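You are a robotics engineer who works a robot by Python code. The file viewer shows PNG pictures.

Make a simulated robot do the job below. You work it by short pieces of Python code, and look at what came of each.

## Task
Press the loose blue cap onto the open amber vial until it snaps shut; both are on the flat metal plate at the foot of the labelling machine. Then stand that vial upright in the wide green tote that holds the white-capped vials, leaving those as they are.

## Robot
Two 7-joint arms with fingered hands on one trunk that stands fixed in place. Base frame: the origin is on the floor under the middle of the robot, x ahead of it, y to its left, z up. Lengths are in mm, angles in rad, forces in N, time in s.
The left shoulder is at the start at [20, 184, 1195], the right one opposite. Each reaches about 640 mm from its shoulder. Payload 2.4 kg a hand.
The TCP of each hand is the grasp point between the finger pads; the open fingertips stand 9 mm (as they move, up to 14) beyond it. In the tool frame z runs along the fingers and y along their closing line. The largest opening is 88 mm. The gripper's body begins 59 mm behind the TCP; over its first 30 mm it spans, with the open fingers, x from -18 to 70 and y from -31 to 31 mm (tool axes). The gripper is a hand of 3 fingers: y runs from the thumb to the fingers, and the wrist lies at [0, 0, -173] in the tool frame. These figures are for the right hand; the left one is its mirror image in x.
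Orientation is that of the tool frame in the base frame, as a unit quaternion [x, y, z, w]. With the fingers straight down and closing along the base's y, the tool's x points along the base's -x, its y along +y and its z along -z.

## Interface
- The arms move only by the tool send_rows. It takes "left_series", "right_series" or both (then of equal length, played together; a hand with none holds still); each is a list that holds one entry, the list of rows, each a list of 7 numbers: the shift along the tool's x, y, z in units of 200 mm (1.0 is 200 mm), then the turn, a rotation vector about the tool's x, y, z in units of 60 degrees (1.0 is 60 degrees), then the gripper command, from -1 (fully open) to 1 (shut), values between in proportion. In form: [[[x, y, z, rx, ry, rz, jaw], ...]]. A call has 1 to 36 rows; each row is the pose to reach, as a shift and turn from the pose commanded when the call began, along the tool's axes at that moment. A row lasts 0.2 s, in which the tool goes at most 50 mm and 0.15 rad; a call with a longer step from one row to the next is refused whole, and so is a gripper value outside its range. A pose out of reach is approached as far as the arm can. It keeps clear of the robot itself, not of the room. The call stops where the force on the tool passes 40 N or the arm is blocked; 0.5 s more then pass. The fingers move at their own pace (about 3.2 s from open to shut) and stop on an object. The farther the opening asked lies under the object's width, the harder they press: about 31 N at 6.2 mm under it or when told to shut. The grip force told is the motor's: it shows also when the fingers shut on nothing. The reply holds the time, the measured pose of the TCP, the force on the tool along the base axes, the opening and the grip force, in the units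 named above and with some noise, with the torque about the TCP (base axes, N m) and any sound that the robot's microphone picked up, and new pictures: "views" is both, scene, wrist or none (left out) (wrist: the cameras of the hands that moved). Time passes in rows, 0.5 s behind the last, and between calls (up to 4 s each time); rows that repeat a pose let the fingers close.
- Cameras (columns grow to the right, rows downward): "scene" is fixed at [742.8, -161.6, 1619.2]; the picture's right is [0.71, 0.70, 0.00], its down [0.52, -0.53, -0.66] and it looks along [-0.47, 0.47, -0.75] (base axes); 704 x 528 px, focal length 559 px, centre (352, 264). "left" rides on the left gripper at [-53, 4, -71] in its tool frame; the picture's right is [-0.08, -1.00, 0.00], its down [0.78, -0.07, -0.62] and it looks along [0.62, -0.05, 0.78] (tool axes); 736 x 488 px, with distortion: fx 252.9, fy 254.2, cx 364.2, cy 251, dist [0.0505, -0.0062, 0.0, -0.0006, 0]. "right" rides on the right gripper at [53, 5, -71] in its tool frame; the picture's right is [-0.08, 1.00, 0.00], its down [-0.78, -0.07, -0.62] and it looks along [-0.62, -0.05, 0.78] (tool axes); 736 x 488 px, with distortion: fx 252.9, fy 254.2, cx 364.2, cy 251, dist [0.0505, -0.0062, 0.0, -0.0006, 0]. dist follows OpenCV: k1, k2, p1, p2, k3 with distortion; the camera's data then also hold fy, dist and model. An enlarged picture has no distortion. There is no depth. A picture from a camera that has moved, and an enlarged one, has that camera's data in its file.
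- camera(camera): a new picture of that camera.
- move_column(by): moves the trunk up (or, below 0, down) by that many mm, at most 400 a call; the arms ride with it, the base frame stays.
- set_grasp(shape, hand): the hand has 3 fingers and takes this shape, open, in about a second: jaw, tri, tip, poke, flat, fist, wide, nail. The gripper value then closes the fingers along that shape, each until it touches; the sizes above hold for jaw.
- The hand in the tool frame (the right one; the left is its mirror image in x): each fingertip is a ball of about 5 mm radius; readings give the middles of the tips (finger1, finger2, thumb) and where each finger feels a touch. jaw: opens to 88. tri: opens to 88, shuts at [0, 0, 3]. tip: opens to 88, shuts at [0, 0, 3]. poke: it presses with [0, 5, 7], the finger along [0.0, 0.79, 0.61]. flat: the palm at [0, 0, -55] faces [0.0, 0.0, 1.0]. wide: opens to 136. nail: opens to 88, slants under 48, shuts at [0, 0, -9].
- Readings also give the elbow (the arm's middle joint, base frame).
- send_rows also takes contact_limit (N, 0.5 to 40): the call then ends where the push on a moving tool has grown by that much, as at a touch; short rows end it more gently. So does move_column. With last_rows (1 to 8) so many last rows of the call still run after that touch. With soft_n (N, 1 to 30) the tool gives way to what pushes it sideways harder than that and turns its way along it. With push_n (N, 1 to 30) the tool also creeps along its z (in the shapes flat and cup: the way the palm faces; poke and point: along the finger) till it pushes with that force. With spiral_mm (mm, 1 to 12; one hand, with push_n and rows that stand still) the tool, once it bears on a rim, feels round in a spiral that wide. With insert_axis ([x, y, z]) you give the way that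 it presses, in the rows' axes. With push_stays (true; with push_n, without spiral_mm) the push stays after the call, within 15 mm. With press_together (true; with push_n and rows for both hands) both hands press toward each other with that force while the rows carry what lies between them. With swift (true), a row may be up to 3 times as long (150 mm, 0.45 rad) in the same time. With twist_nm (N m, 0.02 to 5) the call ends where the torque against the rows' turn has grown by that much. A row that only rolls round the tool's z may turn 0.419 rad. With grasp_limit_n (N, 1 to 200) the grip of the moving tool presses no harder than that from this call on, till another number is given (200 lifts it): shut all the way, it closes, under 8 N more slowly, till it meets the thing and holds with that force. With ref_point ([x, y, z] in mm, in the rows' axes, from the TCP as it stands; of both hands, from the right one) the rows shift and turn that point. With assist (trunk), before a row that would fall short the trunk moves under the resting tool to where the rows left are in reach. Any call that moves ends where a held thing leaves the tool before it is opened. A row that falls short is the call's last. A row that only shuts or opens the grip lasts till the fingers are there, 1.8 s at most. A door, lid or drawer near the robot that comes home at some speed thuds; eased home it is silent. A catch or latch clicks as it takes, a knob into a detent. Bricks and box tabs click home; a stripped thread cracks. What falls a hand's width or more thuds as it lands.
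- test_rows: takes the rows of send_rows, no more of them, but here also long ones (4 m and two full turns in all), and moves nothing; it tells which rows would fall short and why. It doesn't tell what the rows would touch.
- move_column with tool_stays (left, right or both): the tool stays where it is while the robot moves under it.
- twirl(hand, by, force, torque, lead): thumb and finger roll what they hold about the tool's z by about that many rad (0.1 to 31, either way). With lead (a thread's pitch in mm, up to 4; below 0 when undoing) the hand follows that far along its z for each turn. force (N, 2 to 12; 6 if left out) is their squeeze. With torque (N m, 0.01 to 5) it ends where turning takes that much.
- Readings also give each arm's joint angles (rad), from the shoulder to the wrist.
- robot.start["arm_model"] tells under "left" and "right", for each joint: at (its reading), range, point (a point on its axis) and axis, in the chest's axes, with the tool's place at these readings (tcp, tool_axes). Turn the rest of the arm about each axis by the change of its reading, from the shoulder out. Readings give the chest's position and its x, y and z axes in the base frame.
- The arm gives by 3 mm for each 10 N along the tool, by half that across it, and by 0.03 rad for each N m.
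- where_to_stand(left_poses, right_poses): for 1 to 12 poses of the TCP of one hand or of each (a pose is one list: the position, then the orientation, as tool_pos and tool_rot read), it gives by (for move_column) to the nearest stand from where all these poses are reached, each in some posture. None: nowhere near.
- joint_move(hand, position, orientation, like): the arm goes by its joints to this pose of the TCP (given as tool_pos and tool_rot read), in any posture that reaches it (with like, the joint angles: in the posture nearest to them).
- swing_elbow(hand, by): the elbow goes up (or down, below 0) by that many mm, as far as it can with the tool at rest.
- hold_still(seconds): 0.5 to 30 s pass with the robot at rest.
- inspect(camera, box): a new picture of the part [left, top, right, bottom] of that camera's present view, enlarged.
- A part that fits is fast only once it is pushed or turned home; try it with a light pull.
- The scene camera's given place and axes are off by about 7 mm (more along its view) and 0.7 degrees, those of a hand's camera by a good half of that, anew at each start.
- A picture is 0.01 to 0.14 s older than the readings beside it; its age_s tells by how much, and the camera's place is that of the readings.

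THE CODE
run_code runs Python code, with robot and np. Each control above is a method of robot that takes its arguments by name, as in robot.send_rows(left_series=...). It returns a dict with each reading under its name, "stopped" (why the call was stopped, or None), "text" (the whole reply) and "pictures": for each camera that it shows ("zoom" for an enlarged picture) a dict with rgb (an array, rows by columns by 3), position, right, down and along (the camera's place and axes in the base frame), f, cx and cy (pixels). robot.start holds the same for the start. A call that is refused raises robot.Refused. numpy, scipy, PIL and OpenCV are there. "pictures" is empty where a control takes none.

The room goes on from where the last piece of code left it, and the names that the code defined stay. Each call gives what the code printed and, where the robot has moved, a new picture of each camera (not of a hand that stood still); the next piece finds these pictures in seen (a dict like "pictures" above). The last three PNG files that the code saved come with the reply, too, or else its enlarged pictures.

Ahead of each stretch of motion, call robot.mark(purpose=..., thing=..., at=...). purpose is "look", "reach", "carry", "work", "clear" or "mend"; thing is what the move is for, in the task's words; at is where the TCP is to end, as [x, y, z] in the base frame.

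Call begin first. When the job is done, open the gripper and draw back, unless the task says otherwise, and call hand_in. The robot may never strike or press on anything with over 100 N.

Request:
begin()

```text
The code runs in /workdir/runs/start0.
time: 0.0
left_tool_pos: [25.7, 464.9, 1115.1]
left_tool_rot: [0.0, 1.0, 0.0, -0.001]
left_force: [-1.2, 0.2, 0.0]
left_wrist_torque: [0.0, 0.0, 0.01]
left_gripper_width: 88.2
left_finger_force: 0.0
left_shape: jaw
left_fingertips: [[-8.6, 49.0, 2.9], [7.7, 48.5, 3.9], [-0.3, -49.6, 3.5]]
left_joint angles: [2.454, 0.384, -1.801, 1.979, 0.848, -1.148, -0.73]
left_elbow: [151.1, 299.5, 1362.6]
right_tool_pos: [324.1, 26.3, 1161.4]
right_tool_rot: [0.0, 1.0, 0.0, 0.0]
right_force: [-0.9, -0.4, -0.9]
right_wrist_torque: [0.03, 0.03, 0.01]
right_gripper_width: 87.8
right_finger_force: 0.1
right_shape: jaw
right_fingertips: [[8.1, 49.3, 4.0], [-8.0, 49.2, 4.2], [0.0, -49.4, 2.9]]
right_joint angles: [2.505, -0.14, 0.805, 1.319, -0.375, -1.288, -0.712]
right_elbow: [176.5, -133.7, 1372.3]
trunk travel left (down, up): [-409.0, 421.0]
chest position: [0.5, 0.4, 1193.6]
chest axes: [[1.0, 0.0004, -0.0002], [-0.0004, 1.0, -0.0002], [0.0002, 0.0002, 1.0]]
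at 0 s; pictures: scene, right, left
```

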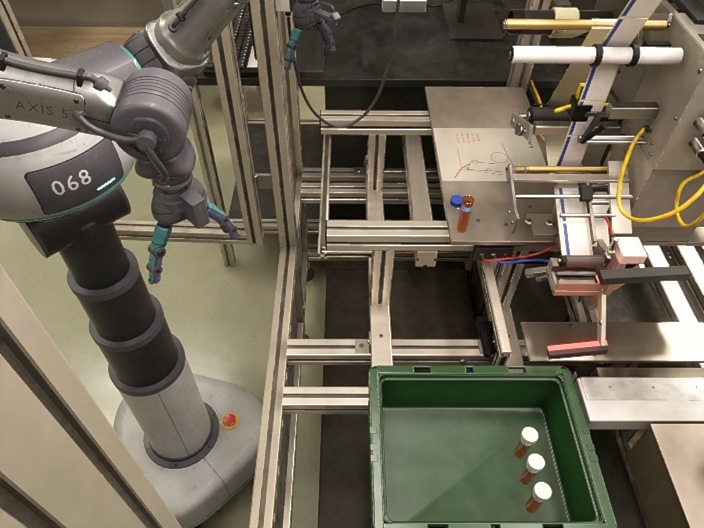

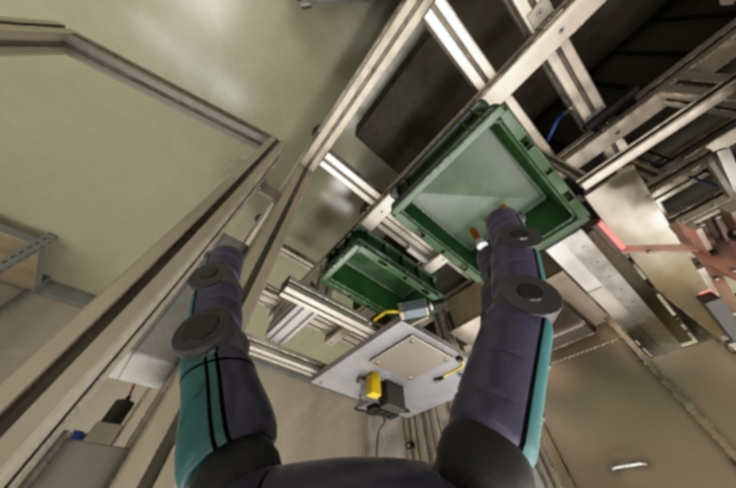

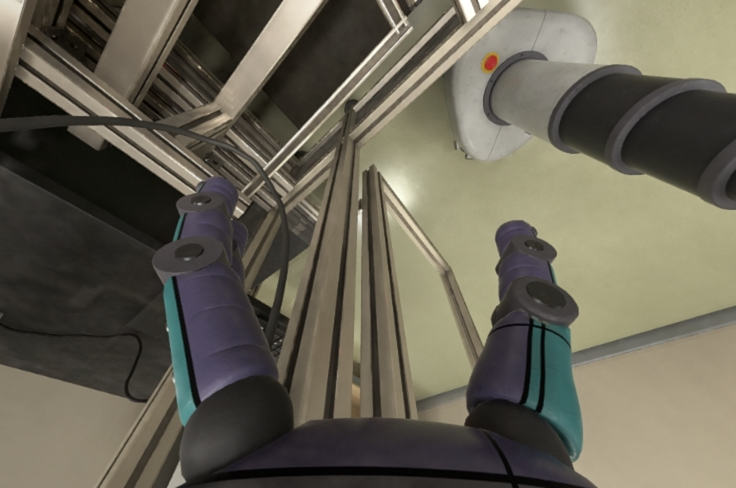

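```python
import numpy as np, json
from PIL import Image
print(robot.start.keys())
print(json.dumps(robot.start["arm_model"]))
for k,p in robot.start['pictures'].items():
    print(k,{a:b for a,b in p.items() if a!='rgb'})
z1=robot.inspect(camera='scene',box=[420,170,520,245])
z2=robot.inspect(camera='scene',box=[360,340,620,528])
z3=robot.inspect(camera='scene',box=[300,40,660,310])
for z in (z1,z2,z3): print(z['text'],{a:b for a,b in z['pictures']['zoom'].items() if a!='rgb'})
```

```text
dict_keys(['stopped', 'text', 'time', 'left_tool_pos', 'left_tool_rot', 'left_force', 'left_wrist_torque', 'left_gripper_width', 'left_finger_force', 'left_shape', 'left_fingertips', 'left_joint angles', 'left_elbow', 'right_tool_pos', 'right_tool_rot', 'right_force', 'right_wrist_torque', 'right_gripper_width', 'right_finger_force', 'right_shape', 'right_fingertips', 'right_joint angles', 'right_elbow', 'trunk travel left (down, up)', 'chest position', 'chest axes', 'pictures', 'arm_model'])
{"left": {"at": [2.45323, 0.38362, -1.80066, 1.9799, 0.8491, -1.14755, -0.73042], "range": [[-1.15192, 2.96706], [-0.40143, 2.56563], [-2.56563, 2.56563], [0.03491, 2.51327], [-2.86234, 2.86234], [-2.00713, 2.00713], [-3.00197, 3.00197]], "point": [[19.8, 123.0, 0.3], [19.8, 184.1, 0.3], [62.0, 211.0, 51.7], [150.0, 297.3, 168.0], [116.9, 363.7, 154.8], [25.6, 465.7, 93.2], [25.6, 465.8, 38.2]], "axis": [[0.0, -1.0, -0.0002], [-0.7725, -0.0001, 0.6351], [-0.5889, -0.3742, -0.7164], [-0.698, -0.2113, 0.6842], [0.6081, -0.6796, 0.4104], [0.7451, 0.667, 0.0005], [-0.0002, -0.0005, 1.0]], "slides": [false, false, false, false, false, false, false], "tcp": [25.7, 465.8, -79.9], "tool_axes": [[-1.0, 0.0003, -0.0002], [0.0003, 1.0, 0.0005], [0.0002, 0.0005, -1.0]]}, "right": {"at": [2.50472, -0.13998,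 0.8046, 1.31895, -0.3749, -1.28753, -0.71209], "range": [[-1.15192, 2.96706], [-0.40143, 2.56563], [-2.56563, 2.56563], [0.03491, 2.51327], [-2.86234, 2.86234], [-2.00713, 2.00713], [-3.00197, 3.00197]], "point": [[19.8, -123.4, 0.2], [19.8, -184.5, 0.2], [62.0, -174.5, 57.3], [173.6, -132.5, 177.7], [229.8, -82.3, 181.5], [324.2, 26.7, 139.6], [324.2, 26.7, 84.6]], "axis": [[0.0, -1.0, -0.0002], [0.8041, 0.0001, -0.5946], [0.5887, 0.1394, 0.7962], [-0.6369, 0.6865, 0.3508], [0.6288, 0.7258, -0.279], [0.756, -0.6546, 0.0009], [0.0011, -0.0001, -1.0]], "slides": [false, false, false, false, false, false, false], "tcp": [324.3, 26.6, -33.5], "tool_axes": [[-1.0, 0.0016, -0.0011], [0.0016, 1.0, -0.0001], [0.0011, -0.0001, -1.0]]}}
scene {'position': array([ 742.8, -161.6, 1619.2]), 'right': array([0.7137, 0.7004, 0.    ]), 'down': array([ 0.5235, -0.5335, -0.6643]), 'along': array([-0.4653,  0.4741, -0.7475]), 'f': 558.7, 'cx': 352.0, 'cy': 264.0, 'age_s': 0.116}
right {'position': array([ 272.2,   32.4, 1234.4]), 'right': array([ 0.0858,  0.9963, -0.0011]), 'down': array([ 0.7796, -0.0665,  0.6227]), 'along': array([ 0.6204, -0.0543, -0.7824]), 'f': 252.9, 'cx': 364.2, 'cy': 251.0, 'fy': 254.2, 'dist': array([ 0.0505, -0.0062,  0.    , -0.0006,  0.    ]), 'model': 'radial', 'age_s': 0.12}
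left {'position': array([  80.5,  470.8, 1186.5]), 'right': array([ 8.620e-02, -9.963e-01, -5.000e-04]), 'down': array([-0.7796, -0.0677,  0.6226]), 'along': array([-0.6204, -0.0533, -0.7825]), 'f': 252.9, 'cx': 364.2, 'cy': 251.0, 'fy': 254.2, 'dist': array([ 0.0505, -0.0062,  0.    , -0.0006,  0.    ]), 'model': 'radial', 'age_s': 0.118}
7.04 times; it has an f, cx and cy of its own {'position': array([ 742.8, -161.6, 1619.2]), 'right': array([0.7137, 0.7004, 0.    ]), 'down': array([ 0.5235, -0.5335, -0.6643]), 'along': array([-0.4653,  0.4741, -0.7475]), 'f': 3933.5, 'cx': -478.7, 'cy': 661.8, 'age_s': 0.116}
2.71 times; it has an f, cx and cy of its own {'position': array([ 742.8, -161.6, 1619.2]), 'right': array([0.7137, 0.7004, 0.    ]), 'down': array([ 0.5235, -0.5335, -0.6643]), 'along': array([-0.4653,  0.4741, -0.7475]), 'f': 1512.9, 'cx': -21.7, 'cy': -186.8, 'age_s': 0.116}
1.96 times; it has an f, cx and cy of its own {'position': array([ 742.8, -161.6, 1619.2]), 'right': array([0.7137, 0.7004, 0.    ]), 'down': array([ 0.5235, -0.5335, -0.6643]), 'along': array([-0.4653,  0.4741, -0.7475]), 'f': 1092.6, 'cx': 101.7, 'cy': 438.0, 'age_s': 0.116}
at 0 s; pictures: 002_zoom.png, 003_zoom.png, 004_zoom.png
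```

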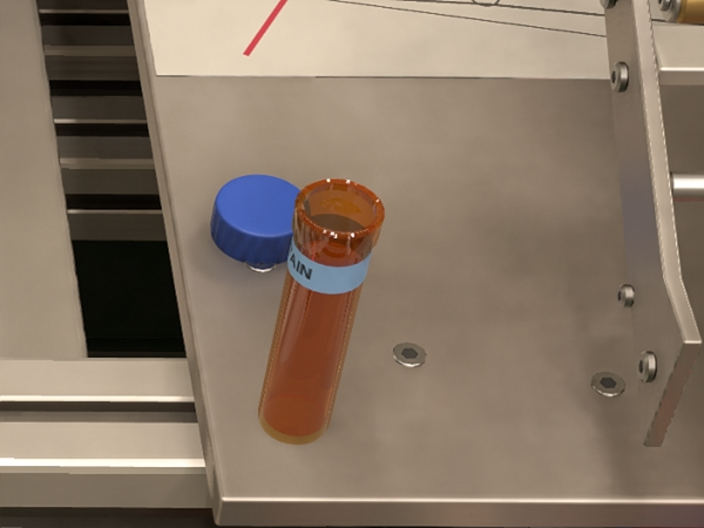

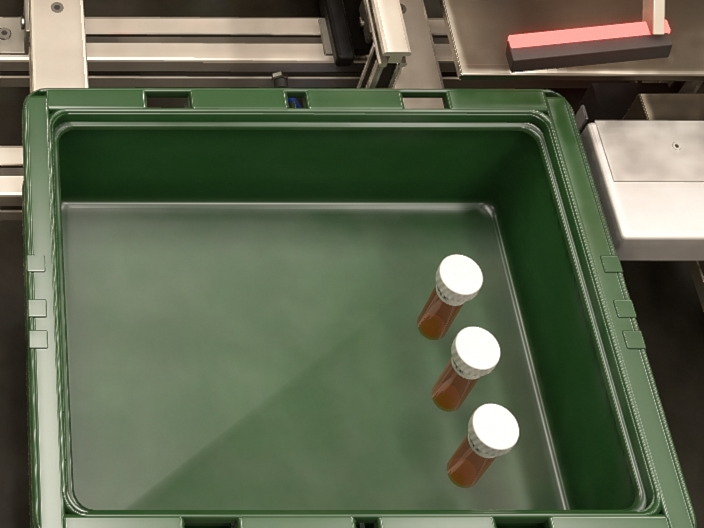

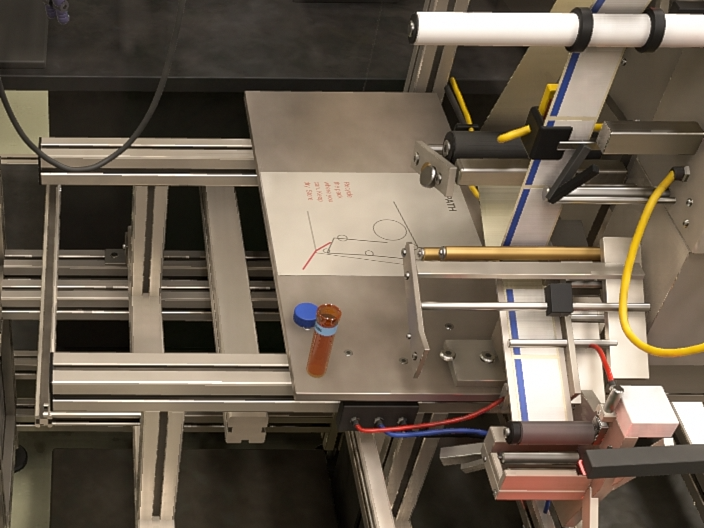

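```python
import cv2
from scipy.spatial.transform import Rotation as R
def ray(p,u,v):
    if 'dist' in p and p.get('dist') is not None:
        K=np.array([[p['f'],0,p['cx']],[0,p['fy'],p['cy']],[0,0,1]])
        x,y=cv2.undistortPointsIter(np.array([[[u,v]]],float),K,np.array(p['dist'],float),None,None,(cv2.TERM_CRITERIA_COUNT|cv2.TERM_CRITERIA_EPS,100,1e-9))[0,0]
    else:
        x=(u-p['cx'])/p['f']; y=(v-p['cy'])/p.get('fy',p['f'])
    d=np.array(p['along'])+x*np.array(p['right'])+y*np.array(p['down'])
    return np.array(p['position'],float),d/np.linalg.norm(d)
def proj(p,P):
    P=np.atleast_2d(np.array(P,float))-np.array(p['position'])
    M=np.array([p['right'],p['down'],p['along']])
    c=P@M.T
    x=c[:,0]/c[:,2];y=c[:,1]/c[:,2]
    if 'dist' in p and p.get('dist') is not None:
        k1,k2,p1,p2,k3=p['dist'];r2=x*x+y*y;s=1+k1*r2+k2*r2**2+k3*r2**3
        x,y=x*s+2*p1*x*y+p2*(r2+2*x*x),y*s+p1*(r2+2*y*y)+2*p2*x*y
    return np.c_[p['cx']+p['f']*x,p['cy']+p.get('fy',p['f'])*y]
def atz(p,u,v,z):
    o,d=ray(p,u,v);return o+d*(z-o[2])/d[2]
def tri(*obs):
    A=np.zeros((3,3));b=np.zeros(3);rs=[]
    for p,u,v in obs:
        o,d=ray(p,u,v);M=np.eye(3)-np.outer(d,d);A+=M;b+=M@o;rs.append((o,M))
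    X=np.linalg.solve(A,b)
    return X.round(1),[round(float(np.linalg.norm(M@(X-o))),1) for o,M in rs]
S0=robot.start['pictures']['scene'];R0=robot.start['pictures']['right'];L0=robot.start['pictures']['left']
Z1=z1['pictures']['zoom'];Z2=z2['pictures']['zoom'];Z3=z3['pictures']['zoom']
ZR1=robot.inspect(camera='right',box=[370,80,620,300])['pictures']['zoom']
ZR2=robot.inspect(camera='right',box=[520,0,736,260])['pictures']['zoom']
ZL1=robot.inspect(camera='left',box=[0,0,450,300])['pictures']['zoom']
for z in (ZR1,ZR2,ZL1): print(z['rgb'].shape,{a:b for a,b in z.items() if a!='rgb'})
```

```text
(486, 736, 3) {'position': array([ 272.2,   32.4, 1234.4]), 'right': array([ 0.0858,  0.9963, -0.0011]), 'down': array([ 0.7796, -0.0665,  0.6227]), 'along': array([ 0.6204, -0.0543, -0.7824]), 'f': 571.4, 'cx': 84.0, 'cy': 376.5, 'age_s': 0.12}
(486, 736, 3) {'position': array([ 272.2,   32.4, 1234.4]), 'right': array([ 0.0858,  0.9963, -0.0011]), 'down': array([ 0.7796, -0.0665,  0.6227]), 'along': array([ 0.6204, -0.0543, -0.7824]), 'f': 499.6, 'cx': 15.1, 'cy': 468.9, 'age_s': 0.12}
(486, 736, 3) {'position': array([  80.5,  470.8, 1186.5]), 'right': array([ 8.620e-02, -9.963e-01, -5.000e-04]), 'down': array([-0.7796, -0.0677,  0.6226]), 'along': array([-0.6204, -0.0533, -0.7825]), 'f': 427.8, 'cx': 582.6, 'cy': 404.5, 'age_s': 0.118}
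at 0 s; pictures: 005_zoom.png, 006_zoom.png, 007_zoom.png
```

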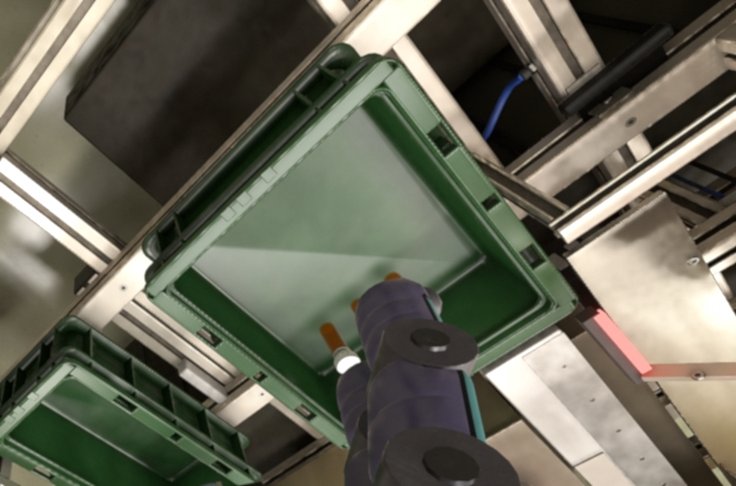

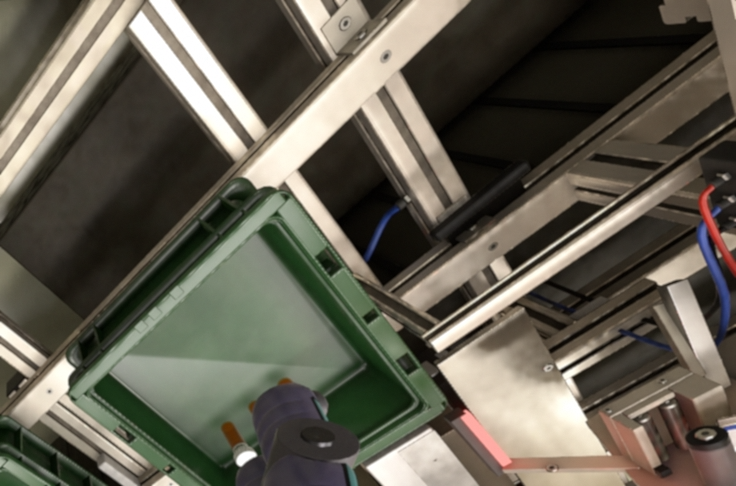

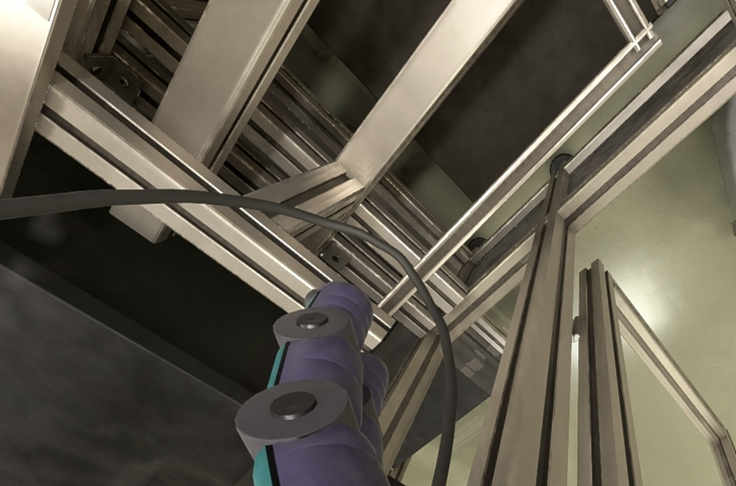

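```python
for a,b in [((168,100),(442,139)),((297,100),(490,202)),((425,100),(531,256)),((210,524),(208,336)),((367,524),(260,377)),((522,524),(305,412)),((494,426),(348,364)),((462,473),(327,329)),((492,206),(486,259)),((57,7),None)]:
    if b: print(a,tri((Z2,*a),(ZR1,*b)))
print('red cable',tri((Z3,356,424),(ZR2,722,178)))
# plate edge: plane from left camera
o,d1=ray(ZL1,0,190);_,d2=ray(ZL1,56,0)
n=np.cross(d1,d2)
for uv in [(245,92),(258,170),(296,395)]:
    o2,d=ray(Z3,*uv);t=(o-o2)@n/(d@n);print('edge',o2+t*d)
print('rail end',tri((Z3,42,422),(ZL1,655,38)))
print('beam end',tri((Z3,42,142),(ZL1,368,348)))
for z in (860,880,900,920,940):
    print(z,atz(Z1,294,418,z),atz(Z1,256,235,z))
ZA=robot.inspect(camera='scene',box=[180,0,460,210])['pictures']['zoom']
ZB=robot.inspect(camera='scene',box=[460,0,704,260])['pictures']['zoom']
ZC=robot.inspect(camera='left',box=[0,0,150,200])['pictures']['zoom']
```

```text
(168, 100) (array([450.7, 330.3, 701.2]), [6.8, 6.8])
(297, 100) (array([514.3, 393.6, 700.9]), [6.8, 6.8])
(425, 100) (array([577.5, 457. , 698.8]), [6.5, 6.5])
(210, 524) (array([647.9, 133.1, 698.9]), [7.2, 7.2])
(367, 524) (array([712. , 196.8, 699.8]), [7.8, 7.8])
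(522, 524) (array([775.3, 259.8, 698. ]), [7.6, 7.6])
(494, 426) (array([733.1, 316.7, 659.9]), [8.6, 8.6])
(462, 473) (array([733.9, 315.7, 579.5]), [9.9, 9.9])
(492, 206) (array([643.2, 494.6, 582.2]), [8.5, 8.5])
red cable (array([388.9, 583.1, 773.7]), [6.4, 6.4])
edge [-41.98755086 911.4673868  834.91208513]
edge [ 89.01285104 776.1775959  841.80520388]
edge [362.4724572  494.89274717 854.95437755]
rail end (array([ 99.7, 403.9, 685.8]), [6.3, 6.3])
beam end (array([-162.3,  659.9,  819.6]), [6.4, 6.4])
860 [358.48811554 531.41815159 860.        ] [305.77696311 583.42227222 860.        ]
880 [368.61224316 513.1616144  880.        ] [317.28968801 563.79576347 880.        ]
900 [378.73637078 494.90507721 900.        ] [328.8024129  544.16925472 900.        ]
920 [388.8604984  476.64854003 920.        ] [340.31513779 524.54274597 920.        ]
940 [398.98462602 458.39200284 940.        ] [351.82786268 504.91623721 940.        ]
at 0 s; pictures: 008_zoom.png, 009_zoom.png, 010_zoom.png
```

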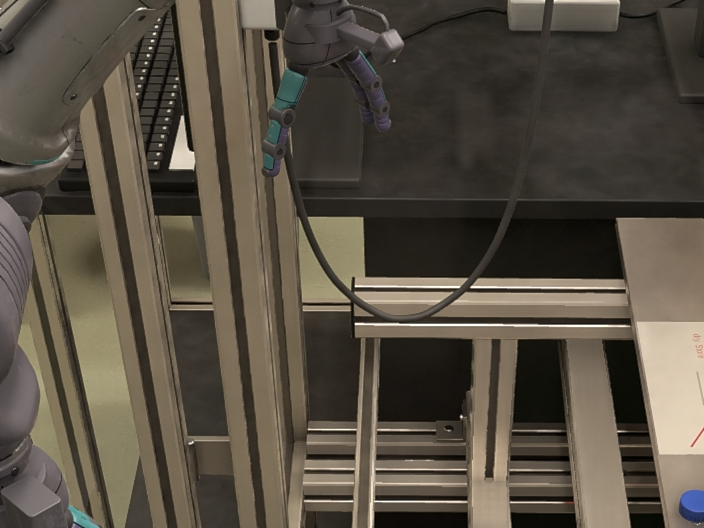

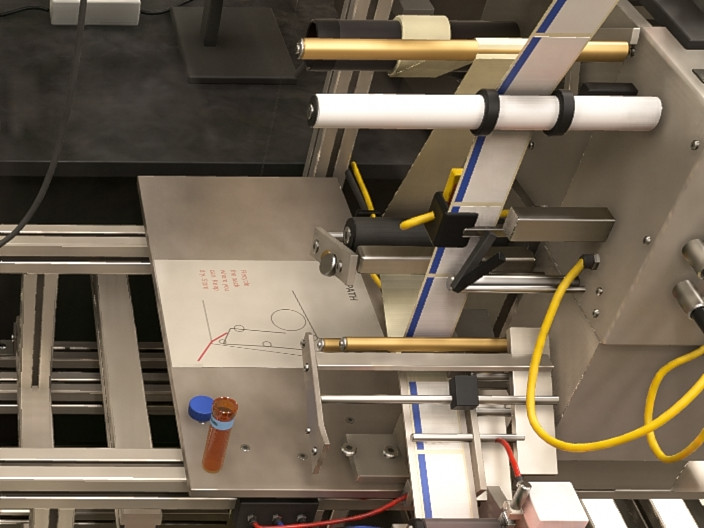

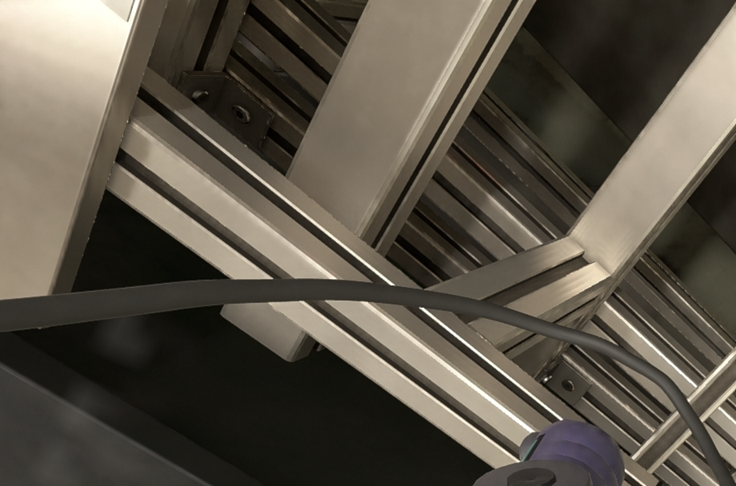

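```python
from PIL import ImageDraw
def T(r,h='left'):
    return np.array(r[h+'_tool_pos'],float),R.from_quat(r[h+'_tool_rot'])
def tips(r,h='left'):
    p,q=T(r,h);return p+q.apply(np.array(r[h+'_fingertips']))
def draw(p,pts,name,rad=None):
    im=Image.fromarray(p['rgb']).copy();d=ImageDraw.Draw(im)
    for P in np.atleast_2d(pts):
        u,v=proj(p,P)[0]
        d.line([u-4,v,u+4,v],fill=(255,255,0));d.line([u,v-4,u,v+4],fill=(255,255,0))
        if rad:
            rr=rad*p['f']/((P-p['position'])@p['along']);d.ellipse([u-rr,v-rr,u+rr,v+rr],outline=(0,255,0))
    im.save(name)
st=robot.start
ZT1=robot.inspect(camera='scene',box=[125,190,265,295])['pictures']['zoom']
ZT2=robot.inspect(camera='scene',box=[260,0,370,82])['pictures']['zoom']
draw(ZT1,tips(st,'right'),'a.png',5);draw(ZT2,tips(st,'left'),'b.png',5);draw(L0,tips(st,'left'),'c.png',5)
print(proj(ZT1,tips(st,'right')),proj(ZT2,tips(st,'left')),proj(L0,tips(st,'left')))
```

```text
[[548.63101334 187.12954882]
 [591.33316559 222.32634148]
 [203.99629782 432.31986075]] [[475.70910153 318.65730983]
 [435.2611774  303.0354352 ]
 [199.02993414 436.00129632]] [[221.51075864 210.74104752]
 [235.85923922 248.23381384]
 [500.16545803 249.9683512 ]]
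at 0 s; pictures: a.png, b.png, c.png
```

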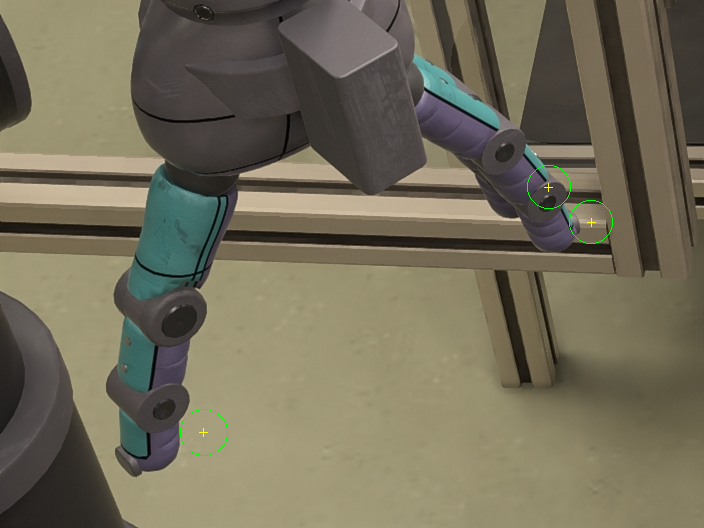

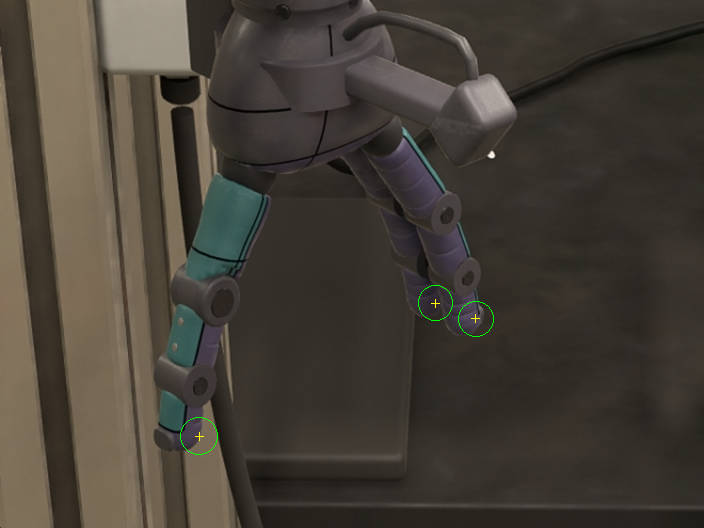

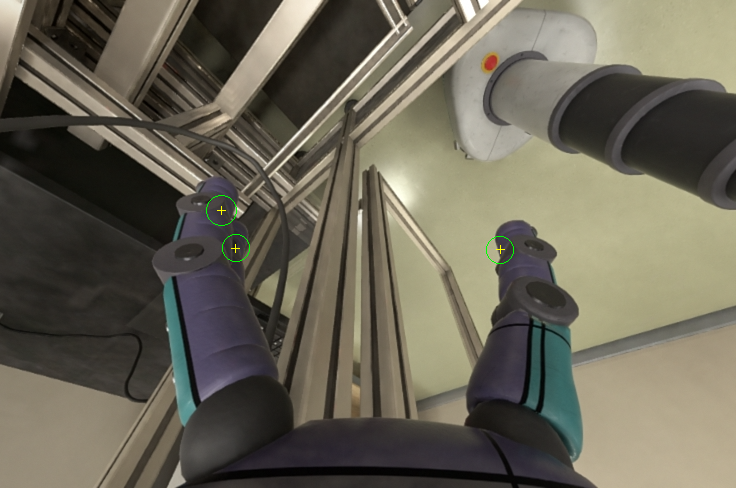

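```python
s2=np.sqrt(.5)
def ab(P): P=np.array(P,float);return np.array([(P[0]+P[1])*s2,(P[1]-P[0])*s2,P[2]]).round(1)
def xy(a,b,z): return np.array([(a-b)*s2,(a+b)*s2,z])
cs=np.array([(272,45),(280,110),(290,170),(305,225),(330,275),(365,308),(405,318),(440,307),(470,282),(492,248),(510,205),(532,100),(548,0)],float)
cs=np.concatenate([np.linspace(cs[i],cs[i+1],10) for i in range(len(cs)-1)])
for uv in [(440,486),(450,400),(437,320),(390,245),(300,212),(170,195),(0,210)]:
    rs=[tri((ZA,*c),(ZL1,*uv)) for c in cs];e=np.array([r[1][0] for r in rs])
    idx=[i for i in range(len(e)) if (i==0 or e[i]<=e[i-1]) and (i==len(e)-1 or e[i]<e[i+1])]
    print(uv,[(rs[i][0],ab(rs[i][0]),e[i]) for i in idx if e[i]<8])
# post
o,d=ray(L0,330,300);o2,d2=ray(S0,280,150)
t=np.linalg.solve(np.c_[d[:2],-d2[:2]],(o2-o)[:2]);print('post',o+t[0]*d,ab(o+t[0]*d))
def ori(yaw,lean):
    return R.from_euler('z',yaw,degrees=True)*R.from_euler('y',-lean,degrees=True)*R.from_quat([0,1,0,0])
print(ori(45,20).as_matrix().round(3))
for lean in (10,15,20,25,30):
    q=list(ori(45,lean).as_quat())
    out=[]
    for ps in ([[303,596,858]],[[358,541,945]],[[303,596,858],[303,596,980],[358,541,945],[358,541,1000]],[list(xy(550,-175,675))]):
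        w=robot.where_to_stand(left_poses=[list(map(float,p))+q for p in ps]);out.append(w['text'])
    print(lean,out)
ZF1=robot.inspect(camera='left',box=[130,150,310,290])['pictures']['zoom']
ZF2=robot.inspect(camera='left',box=[440,190,620,330])['pictures']['zoom']
```

```text
(440, 486) [(array([-107.6,  533.1, 1031.1]), array([ 300.9,  453. , 1031.1]), np.float64(0.9)), (array([-120.,  540., 1012.]), array([ 297. ,  466.7, 1012. ]), np.float64(6.0))]
(450, 400) [(array([-105. ,  544.6,  958.4]), array([310.8, 459.3, 958.4]), np.float64(0.7))]
(437, 320) [(array([-81.7, 569.6, 889. ]), array([345. , 460.5, 889. ]), np.float64(0.9))]
(390, 245) [(array([-34.6, 600.9, 871.1]), array([400.4, 449.4, 871.1]), np.float64(0.8))]
(300, 212) [(array([-10.3, 646.5, 891.8]), array([449.9, 464.4, 891.8]), np.float64(0.5)), (array([ -6.7, 646.4, 897.9]), array([452.3, 461.8, 897.9]), np.float64(3.1))]
(170, 195) [(array([ 12. , 670.5, 955.2]), array([482.6, 465.6, 955.2]), np.float64(0.4)), (array([ 19.5, 662.4, 975. ]), array([482.2, 454.6, 975. ]), np.float64(7.0))]
(0, 210) [(array([  19.5,  681.7, 1016.5]), array([ 495.8,  468.2, 1016.5]), np.float64(1.3))]
post [-134.8347563   489.52625786 1003.96407461] [ 250.8  441.5 1004. ]
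[[-0.664 -0.707  0.242]
 [-0.664  0.707  0.242]
 [-0.342 -0.    -0.94 ]]
10 ['by: None', 'by: None', 'by: None', 'by: None']
15 ['by: None', 'by: None', 'by: None', 'by: None']
20 ['by: None', 'by: -100.0', 'by: None', 'by: None']
25 ['by: -200.0', 'by: -100.0', 'by: -100.0', 'by: None']
30 ['by: -200.0', 'by: -100.0', 'by: -100.0', 'by: -400.0']
at 0 s; pictures: scene, 033_zoom.png, 034_zoom.png
```

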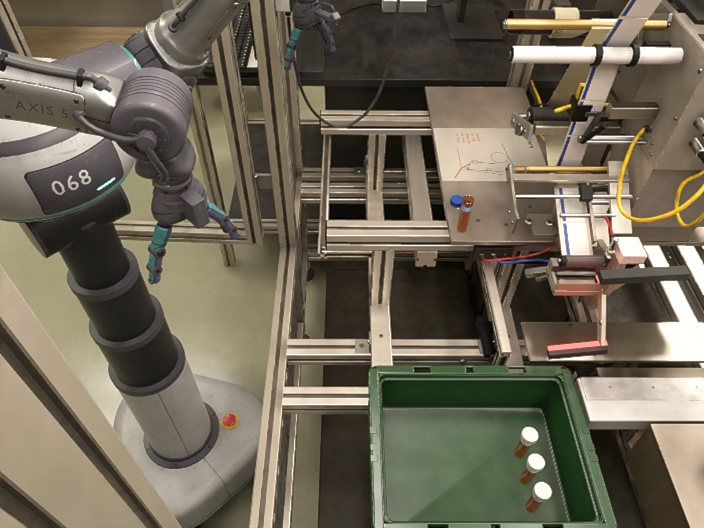

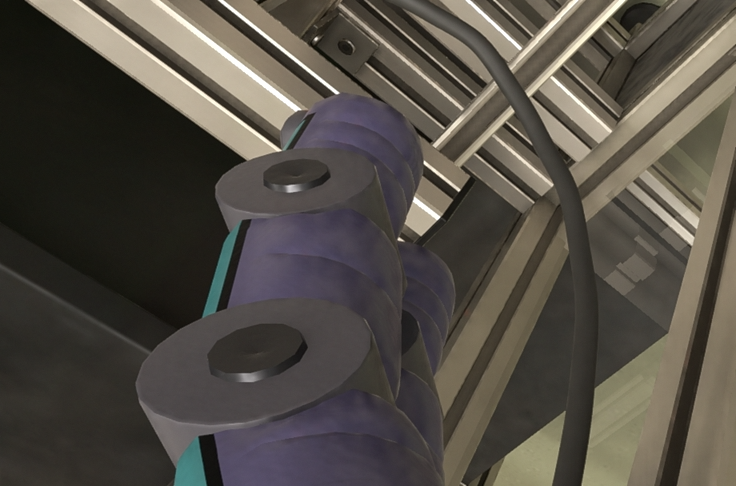

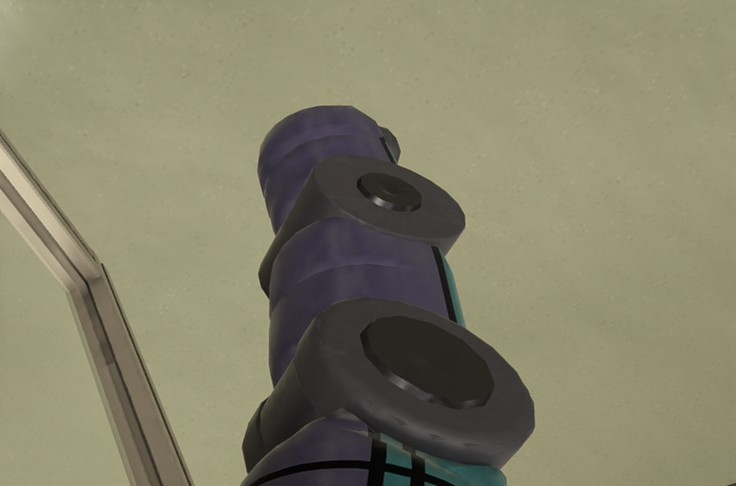

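```python
AM=st['arm_model']['left']
def fk(q):
    pts=np.array(AM['point']);ax=np.array(AM['axis']);dq=np.array(q)-np.array(AM['at'])
    Rm=np.eye(3);t=np.zeros(3);P=[]
    for i in range(7):
        P.append(Rm@pts[i]+t)
        Ri=R.from_rotvec(ax[i]/np.linalg.norm(ax[i])*dq[i]).as_matrix()
        t=t+Rm@(pts[i]-Ri@pts[i]);Rm=Rm@Ri
    return Rm@np.array(AM['tcp'])+t,Rm@np.array(AM['tool_axes']).T,np.array(P)
for e in (0.035,0.15,0.25,0.35,0.5,0.7,0.9,1.2):
    q=list(AM['at']);q[3]=e;_,_,P=fk(q);print(e,np.linalg.norm(P[5]-P[1]).round(1))
c=robot.camera(camera='left');print(c['text'],c.keys(),c['pictures']['left']['position'])
c=robot.camera(camera='left');print(c['pictures']['left']['position'])
def jaw(w): return float(np.clip(1-2*w/88,-1,1))
def mkrows(p0,q0,poses):
    rows=[]
    for p,q,j in poses:
        rows.append([*map(float,q0.inv().apply(np.array(p)-p0)/200),*map(float,(q0.inv()*q).as_rotvec()/np.radians(60)),float(j)])
    return rows
def ease(n):
    s=np.arange(1,n+1)/n;return s*s*(3-2*s)
def line(p0,q0,j0,p1,q1,j1,n):
    rv=(q0.inv()*q1).as_rotvec()
    return [(p0+(np.array(p1)-p0)*s,q0*R.from_rotvec(rv*s),j0+(j1-j0)*s) for s in ease(n)]
cp,cq=T(st);cj=-1
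p1=xy(565,200,1100);q1=ori(52,25)
rows=mkrows(cp,cq,line(cp,cq,-1,p1,q1,jaw(50),14))
print(p1,robot.test_rows(left_series=[rows])['text'])
for lean in (21,23,25,27):
    print(lean,[robot.where_to_stand(left_poses=[list(map(float,p))+list(ori(yw,lean).as_quat())])['text'] for p,yw in (([306,599,858],55),(xy(545,-170,675),10),(xy(530,-160,675),10))])
```

```text
0.035 460.8
0.15 462.6
0.25 462.9
0.35 462.1
0.5 458.6
0.7 450.1
0.9 437.0
1.2 409.3
taken dict_keys(['stopped', 'text', 'taken', 'pictures']) [  80.5  470.8 1186.5]
[  80.5  470.8 1186.5]
[ 258.09397513  540.93668761 1100.        ] every row is in reach
left fingertips at the last pose, as now bent (base frame): [[225.0, 579.0, 1101.0], [216.0, 567.0, 1095.0], [298.0, 512.0, 1098.0]]
21 ['by: None', 'by: -300.0', 'by: -300.0']
23 ['by: -200.0', 'by: -300.0', 'by: -300.0']
25 ['by: -200.0', 'by: -300.0', 'by: -300.0']
27 ['by: -200.0', 'by: -400.0', 'by: -400.0']
at 0 s; pictures: scene
```

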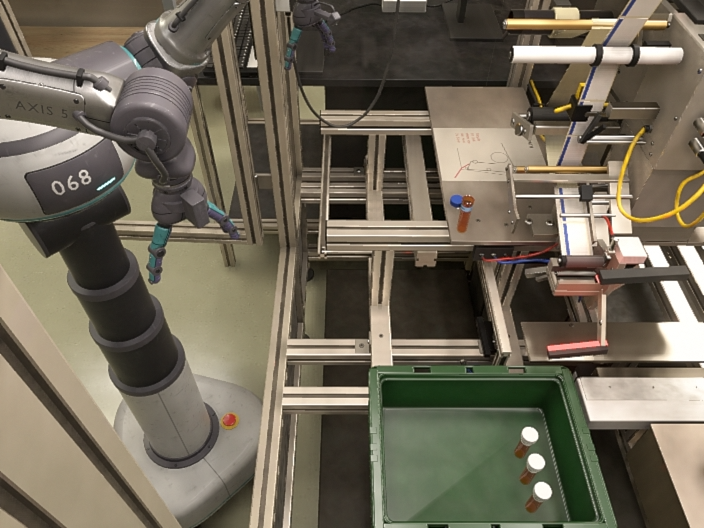

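```python
LOG=[]
def show(r):
    print({k:r.get(k) for k in ('stopped','time','left_tool_pos','left_tool_rot','left_force','left_wrist_torque','left_gripper_width','left_finger_force','left_fingertips','left_joint angles','left_elbow','chest position')})
def go(poses,views='both',**kw):
    global cp,cq,cj
    r=robot.send_rows(left_series=[mkrows(cp,cq,poses)],views=views,**kw)
    if r['stopped'] is None: cp,cq,cj=np.array(poses[-1][0],float),poses[-1][1],poses[-1][2]
    else: cp,cq=T(r);cj=poses[-1][2]
    LOG.append(r);print(r['text']);return r
p1=xy(565,200,1100);q1=ori(52,23)
robot.mark(purpose='reach',thing='loose blue cap',at=[304,597,860])
r1=go(line(cp,cq,-1,p1,q1,jaw(50),12))
L1=r1['pictures']['left'];S1=r1['pictures']['scene']
print({a:b for a,b in L1.items() if a!='rgb'})
uv=proj(L1,[[303,596,858],[358,541,850],[358,541,940]]);print(uv)
c=uv.mean(0)
ZL_1=robot.inspect(camera='left',box=[int(c[0]-110),int(c[1]-80),int(c[0]+110),int(c[1]+66)])['pictures']['zoom']
c=proj(S1,tips(r1)).mean(0)
ZS_1=robot.inspect(camera='scene',box=[int(c[0]-58),int(c[1]-50),int(c[0]+58),int(c[1]+37)])['pictures']['zoom']
print(proj(ZS_1,tips(r1)))
```

```text
time: 2.9
left_tool_pos: [257.7, 541.8, 1100.5]
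left_tool_rot: [-0.429, 0.881, 0.087, 0.181]
left_force: [-0.2, -0.4, -0.4]
left_wrist_torque: [0.02, -0.01, 0.02]
left_gripper_width: 47.9
left_finger_force: 0.0
left_shape: jaw
left_fingertips: [[-8.4, 29.4, 3.2], [8.4, 28.9, 2.8], [-0.3, -29.9, 2.8]]
left_joint angles: [2.066, 0.257, -1.421, 1.536, 1.393, -1.066, 0.663]
left_elbow: [221.0, 270.0, 1299.1]
right_tool_pos: [324.3, 26.6, 1161.1]
right_tool_rot: [0.0, 1.0, 0.0, 0.0]
right_force: [-0.9, 0.4, 0.3]
right_wrist_torque: [-0.03, 0.01, -0.02]
right_gripper_width: 87.8
right_finger_force: 0.0
right_shape: jaw
right_fingertips: [[8.1, 49.3, 4.0], [-8.0, 49.2, 4.2], [0.0, -49.4, 2.9]]
right_joint angles: [2.503, -0.141, 0.805, 1.318, -0.375, -1.286, -0.712]
right_elbow: [176.5, -133.7, 1372.3]
left joints allow a turn about the tool's z of: [4.887, -2.269]
trunk travel left (down, up): [-409.0, 421.0]
chest position: [0.5, 0.5, 1193.8]
chest axes: [[1.0, 0.0, -0.0002], [0.0, 1.0, -0.0002], [0.0002, 0.0002, 1.0]]
{'position': array([ 268.6,  561.7, 1186.8]), 'right': array([ 0.8326, -0.5527,  0.0362]), 'down': array([-0.5413, -0.798 ,  0.265 ]), 'along': array([-0.1176, -0.2403, -0.9636]), 'f': 252.9, 'cx': 364.2, 'cy': 251.0, 'fy': 254.2, 'dist': array([ 0.0505, -0.0062,  0.    , -0.0006,  0.    ]), 'model': 'radial', 'age_s': 0.119}
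[[362.31113258 138.83420641]
 [423.13744893 153.56688979]
 [449.05977642 143.10652663]]
[[367.60717146 256.69352315]
 [312.1091694  281.11781295]
 [389.69039873 382.58074183]]
at 3 s; pictures: scene, left, 053_zoom.png, 054_zoom.png
```

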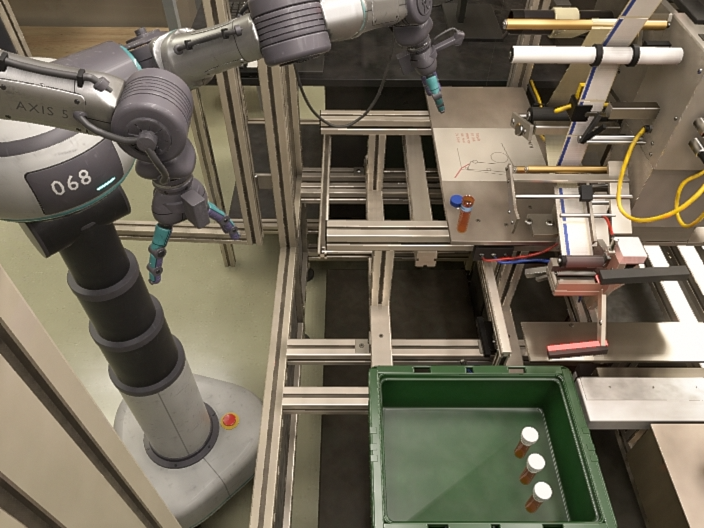

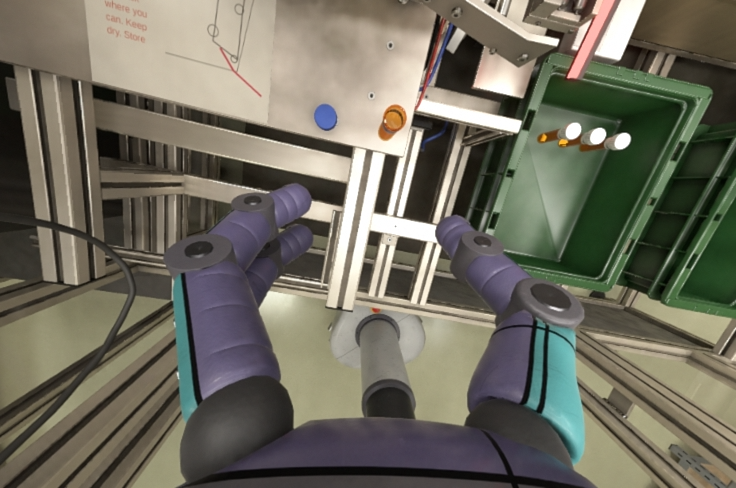

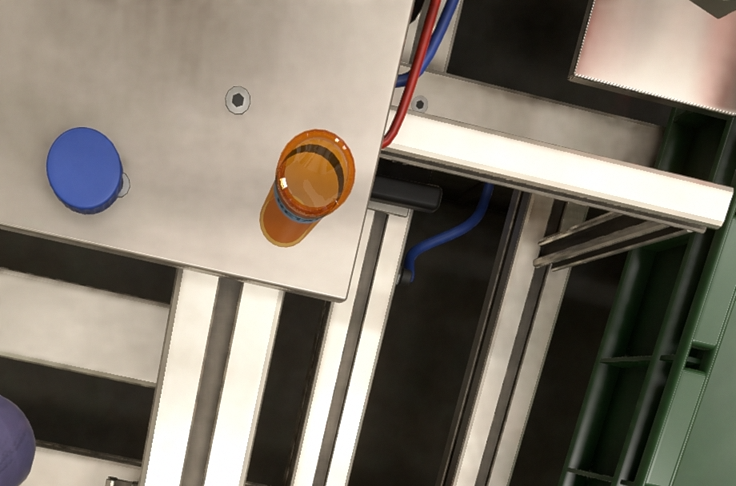

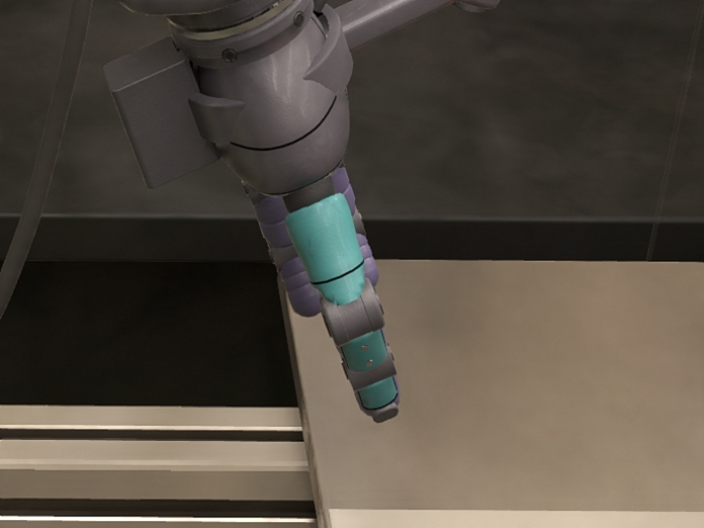

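```python
for n,a,b in [('captop',(258,203),(84,168)),('rim',(339,207),(315,174)),('base',(294,418),(287,214)),('screw',(409,355),(238,100)),('corner',(219,499),(345,298))]:
    X,e=tri((Z1,*a),(ZL_1,*b));print(n,X,ab(X),e)
ZL_1b=robot.inspect(camera='left',box=[480,40,736,310])['pictures']['zoom']
ZL_1c=robot.inspect(camera='left',box=[60,0,440,200])['pictures']['zoom']
ZS_1c=robot.inspect(camera='scene',box=[410,115,590,250])['pictures']['zoom']
```

```text
captop [276.5 644.  816. ] [650.9 259.9 816. ] [6.8, 6.8]
rim [334.8 586.4 888. ] [651.4 177.9 888. ] [5.9, 5.9]
base [335.7 587.1 805.5] [652.5 177.8 805.5] [7.3, 7.3]
screw [342.5 633.2 804.7] [689.9 205.6 804.7] [6.5, 6.5]
corner [339.4 546.6 803.3] [626.5 146.5 803.3] [7.0, 7.0]
at 3 s; pictures: 056_zoom.png, 057_zoom.png, 058_zoom.png
```

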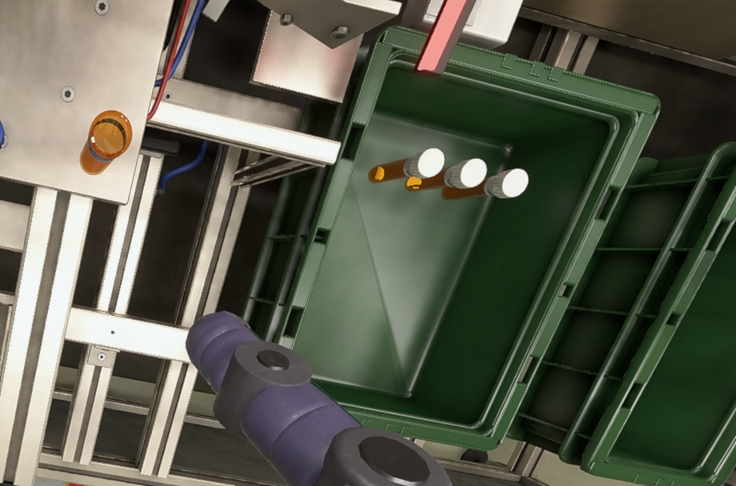

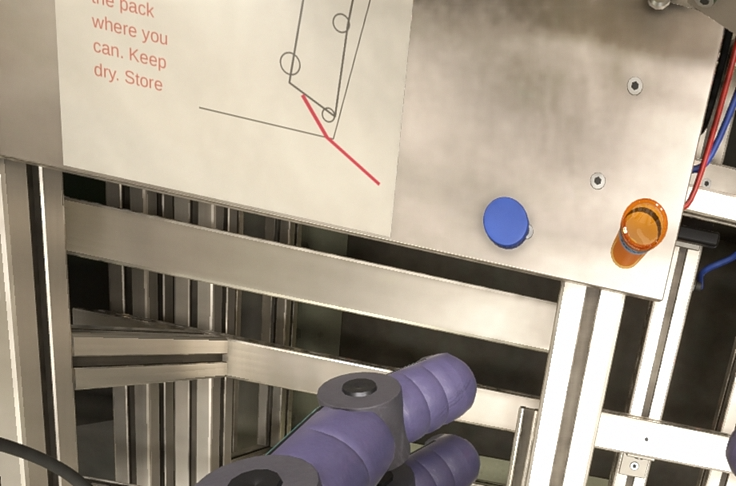

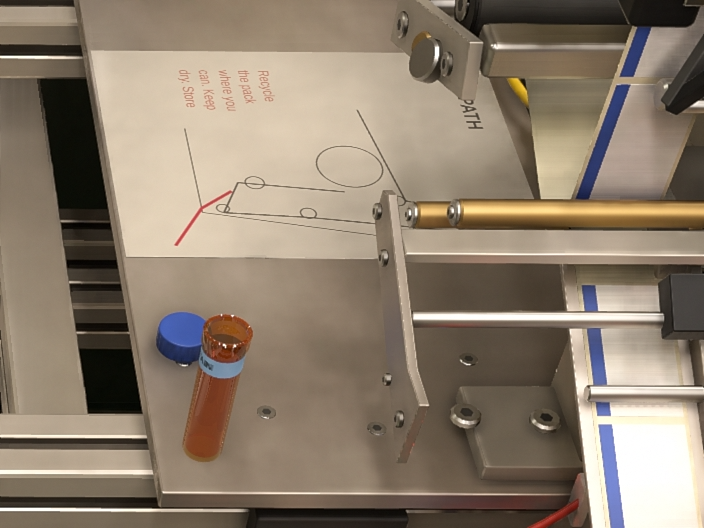

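```python
ZF3=robot.inspect(camera='left',box=[230,170,370,265])['pictures']['zoom']
ZF4=robot.inspect(camera='left',box=[390,185,530,280])['pictures']['zoom']
ZL_1d=robot.inspect(camera='left',box=[300,80,420,160])['pictures']['zoom']
for r_,L in ((st,L0),(r1,L1)):
    p,q=T(r_);print(q.inv().apply(L['position']-p),q.inv().apply([L['right'],L['down'],L['along']]).round(4))
```

```text
[-54.65709054   5.9        -71.50945709] [[-8.620e-02 -9.963e-01  3.000e-04]
 [ 7.808e-01 -6.770e-02 -6.210e-01]
 [ 6.188e-01 -5.330e-02  7.837e-01]]
[-54.53106267   3.52711438 -70.54383508] [[-8.580e-02 -9.963e-01 -5.000e-04]
 [ 7.802e-01 -6.690e-02 -6.219e-01]
 [ 6.197e-01 -5.380e-02  7.831e-01]]
at 3 s; pictures: 059_zoom.png, 060_zoom.png, 061_zoom.png
```

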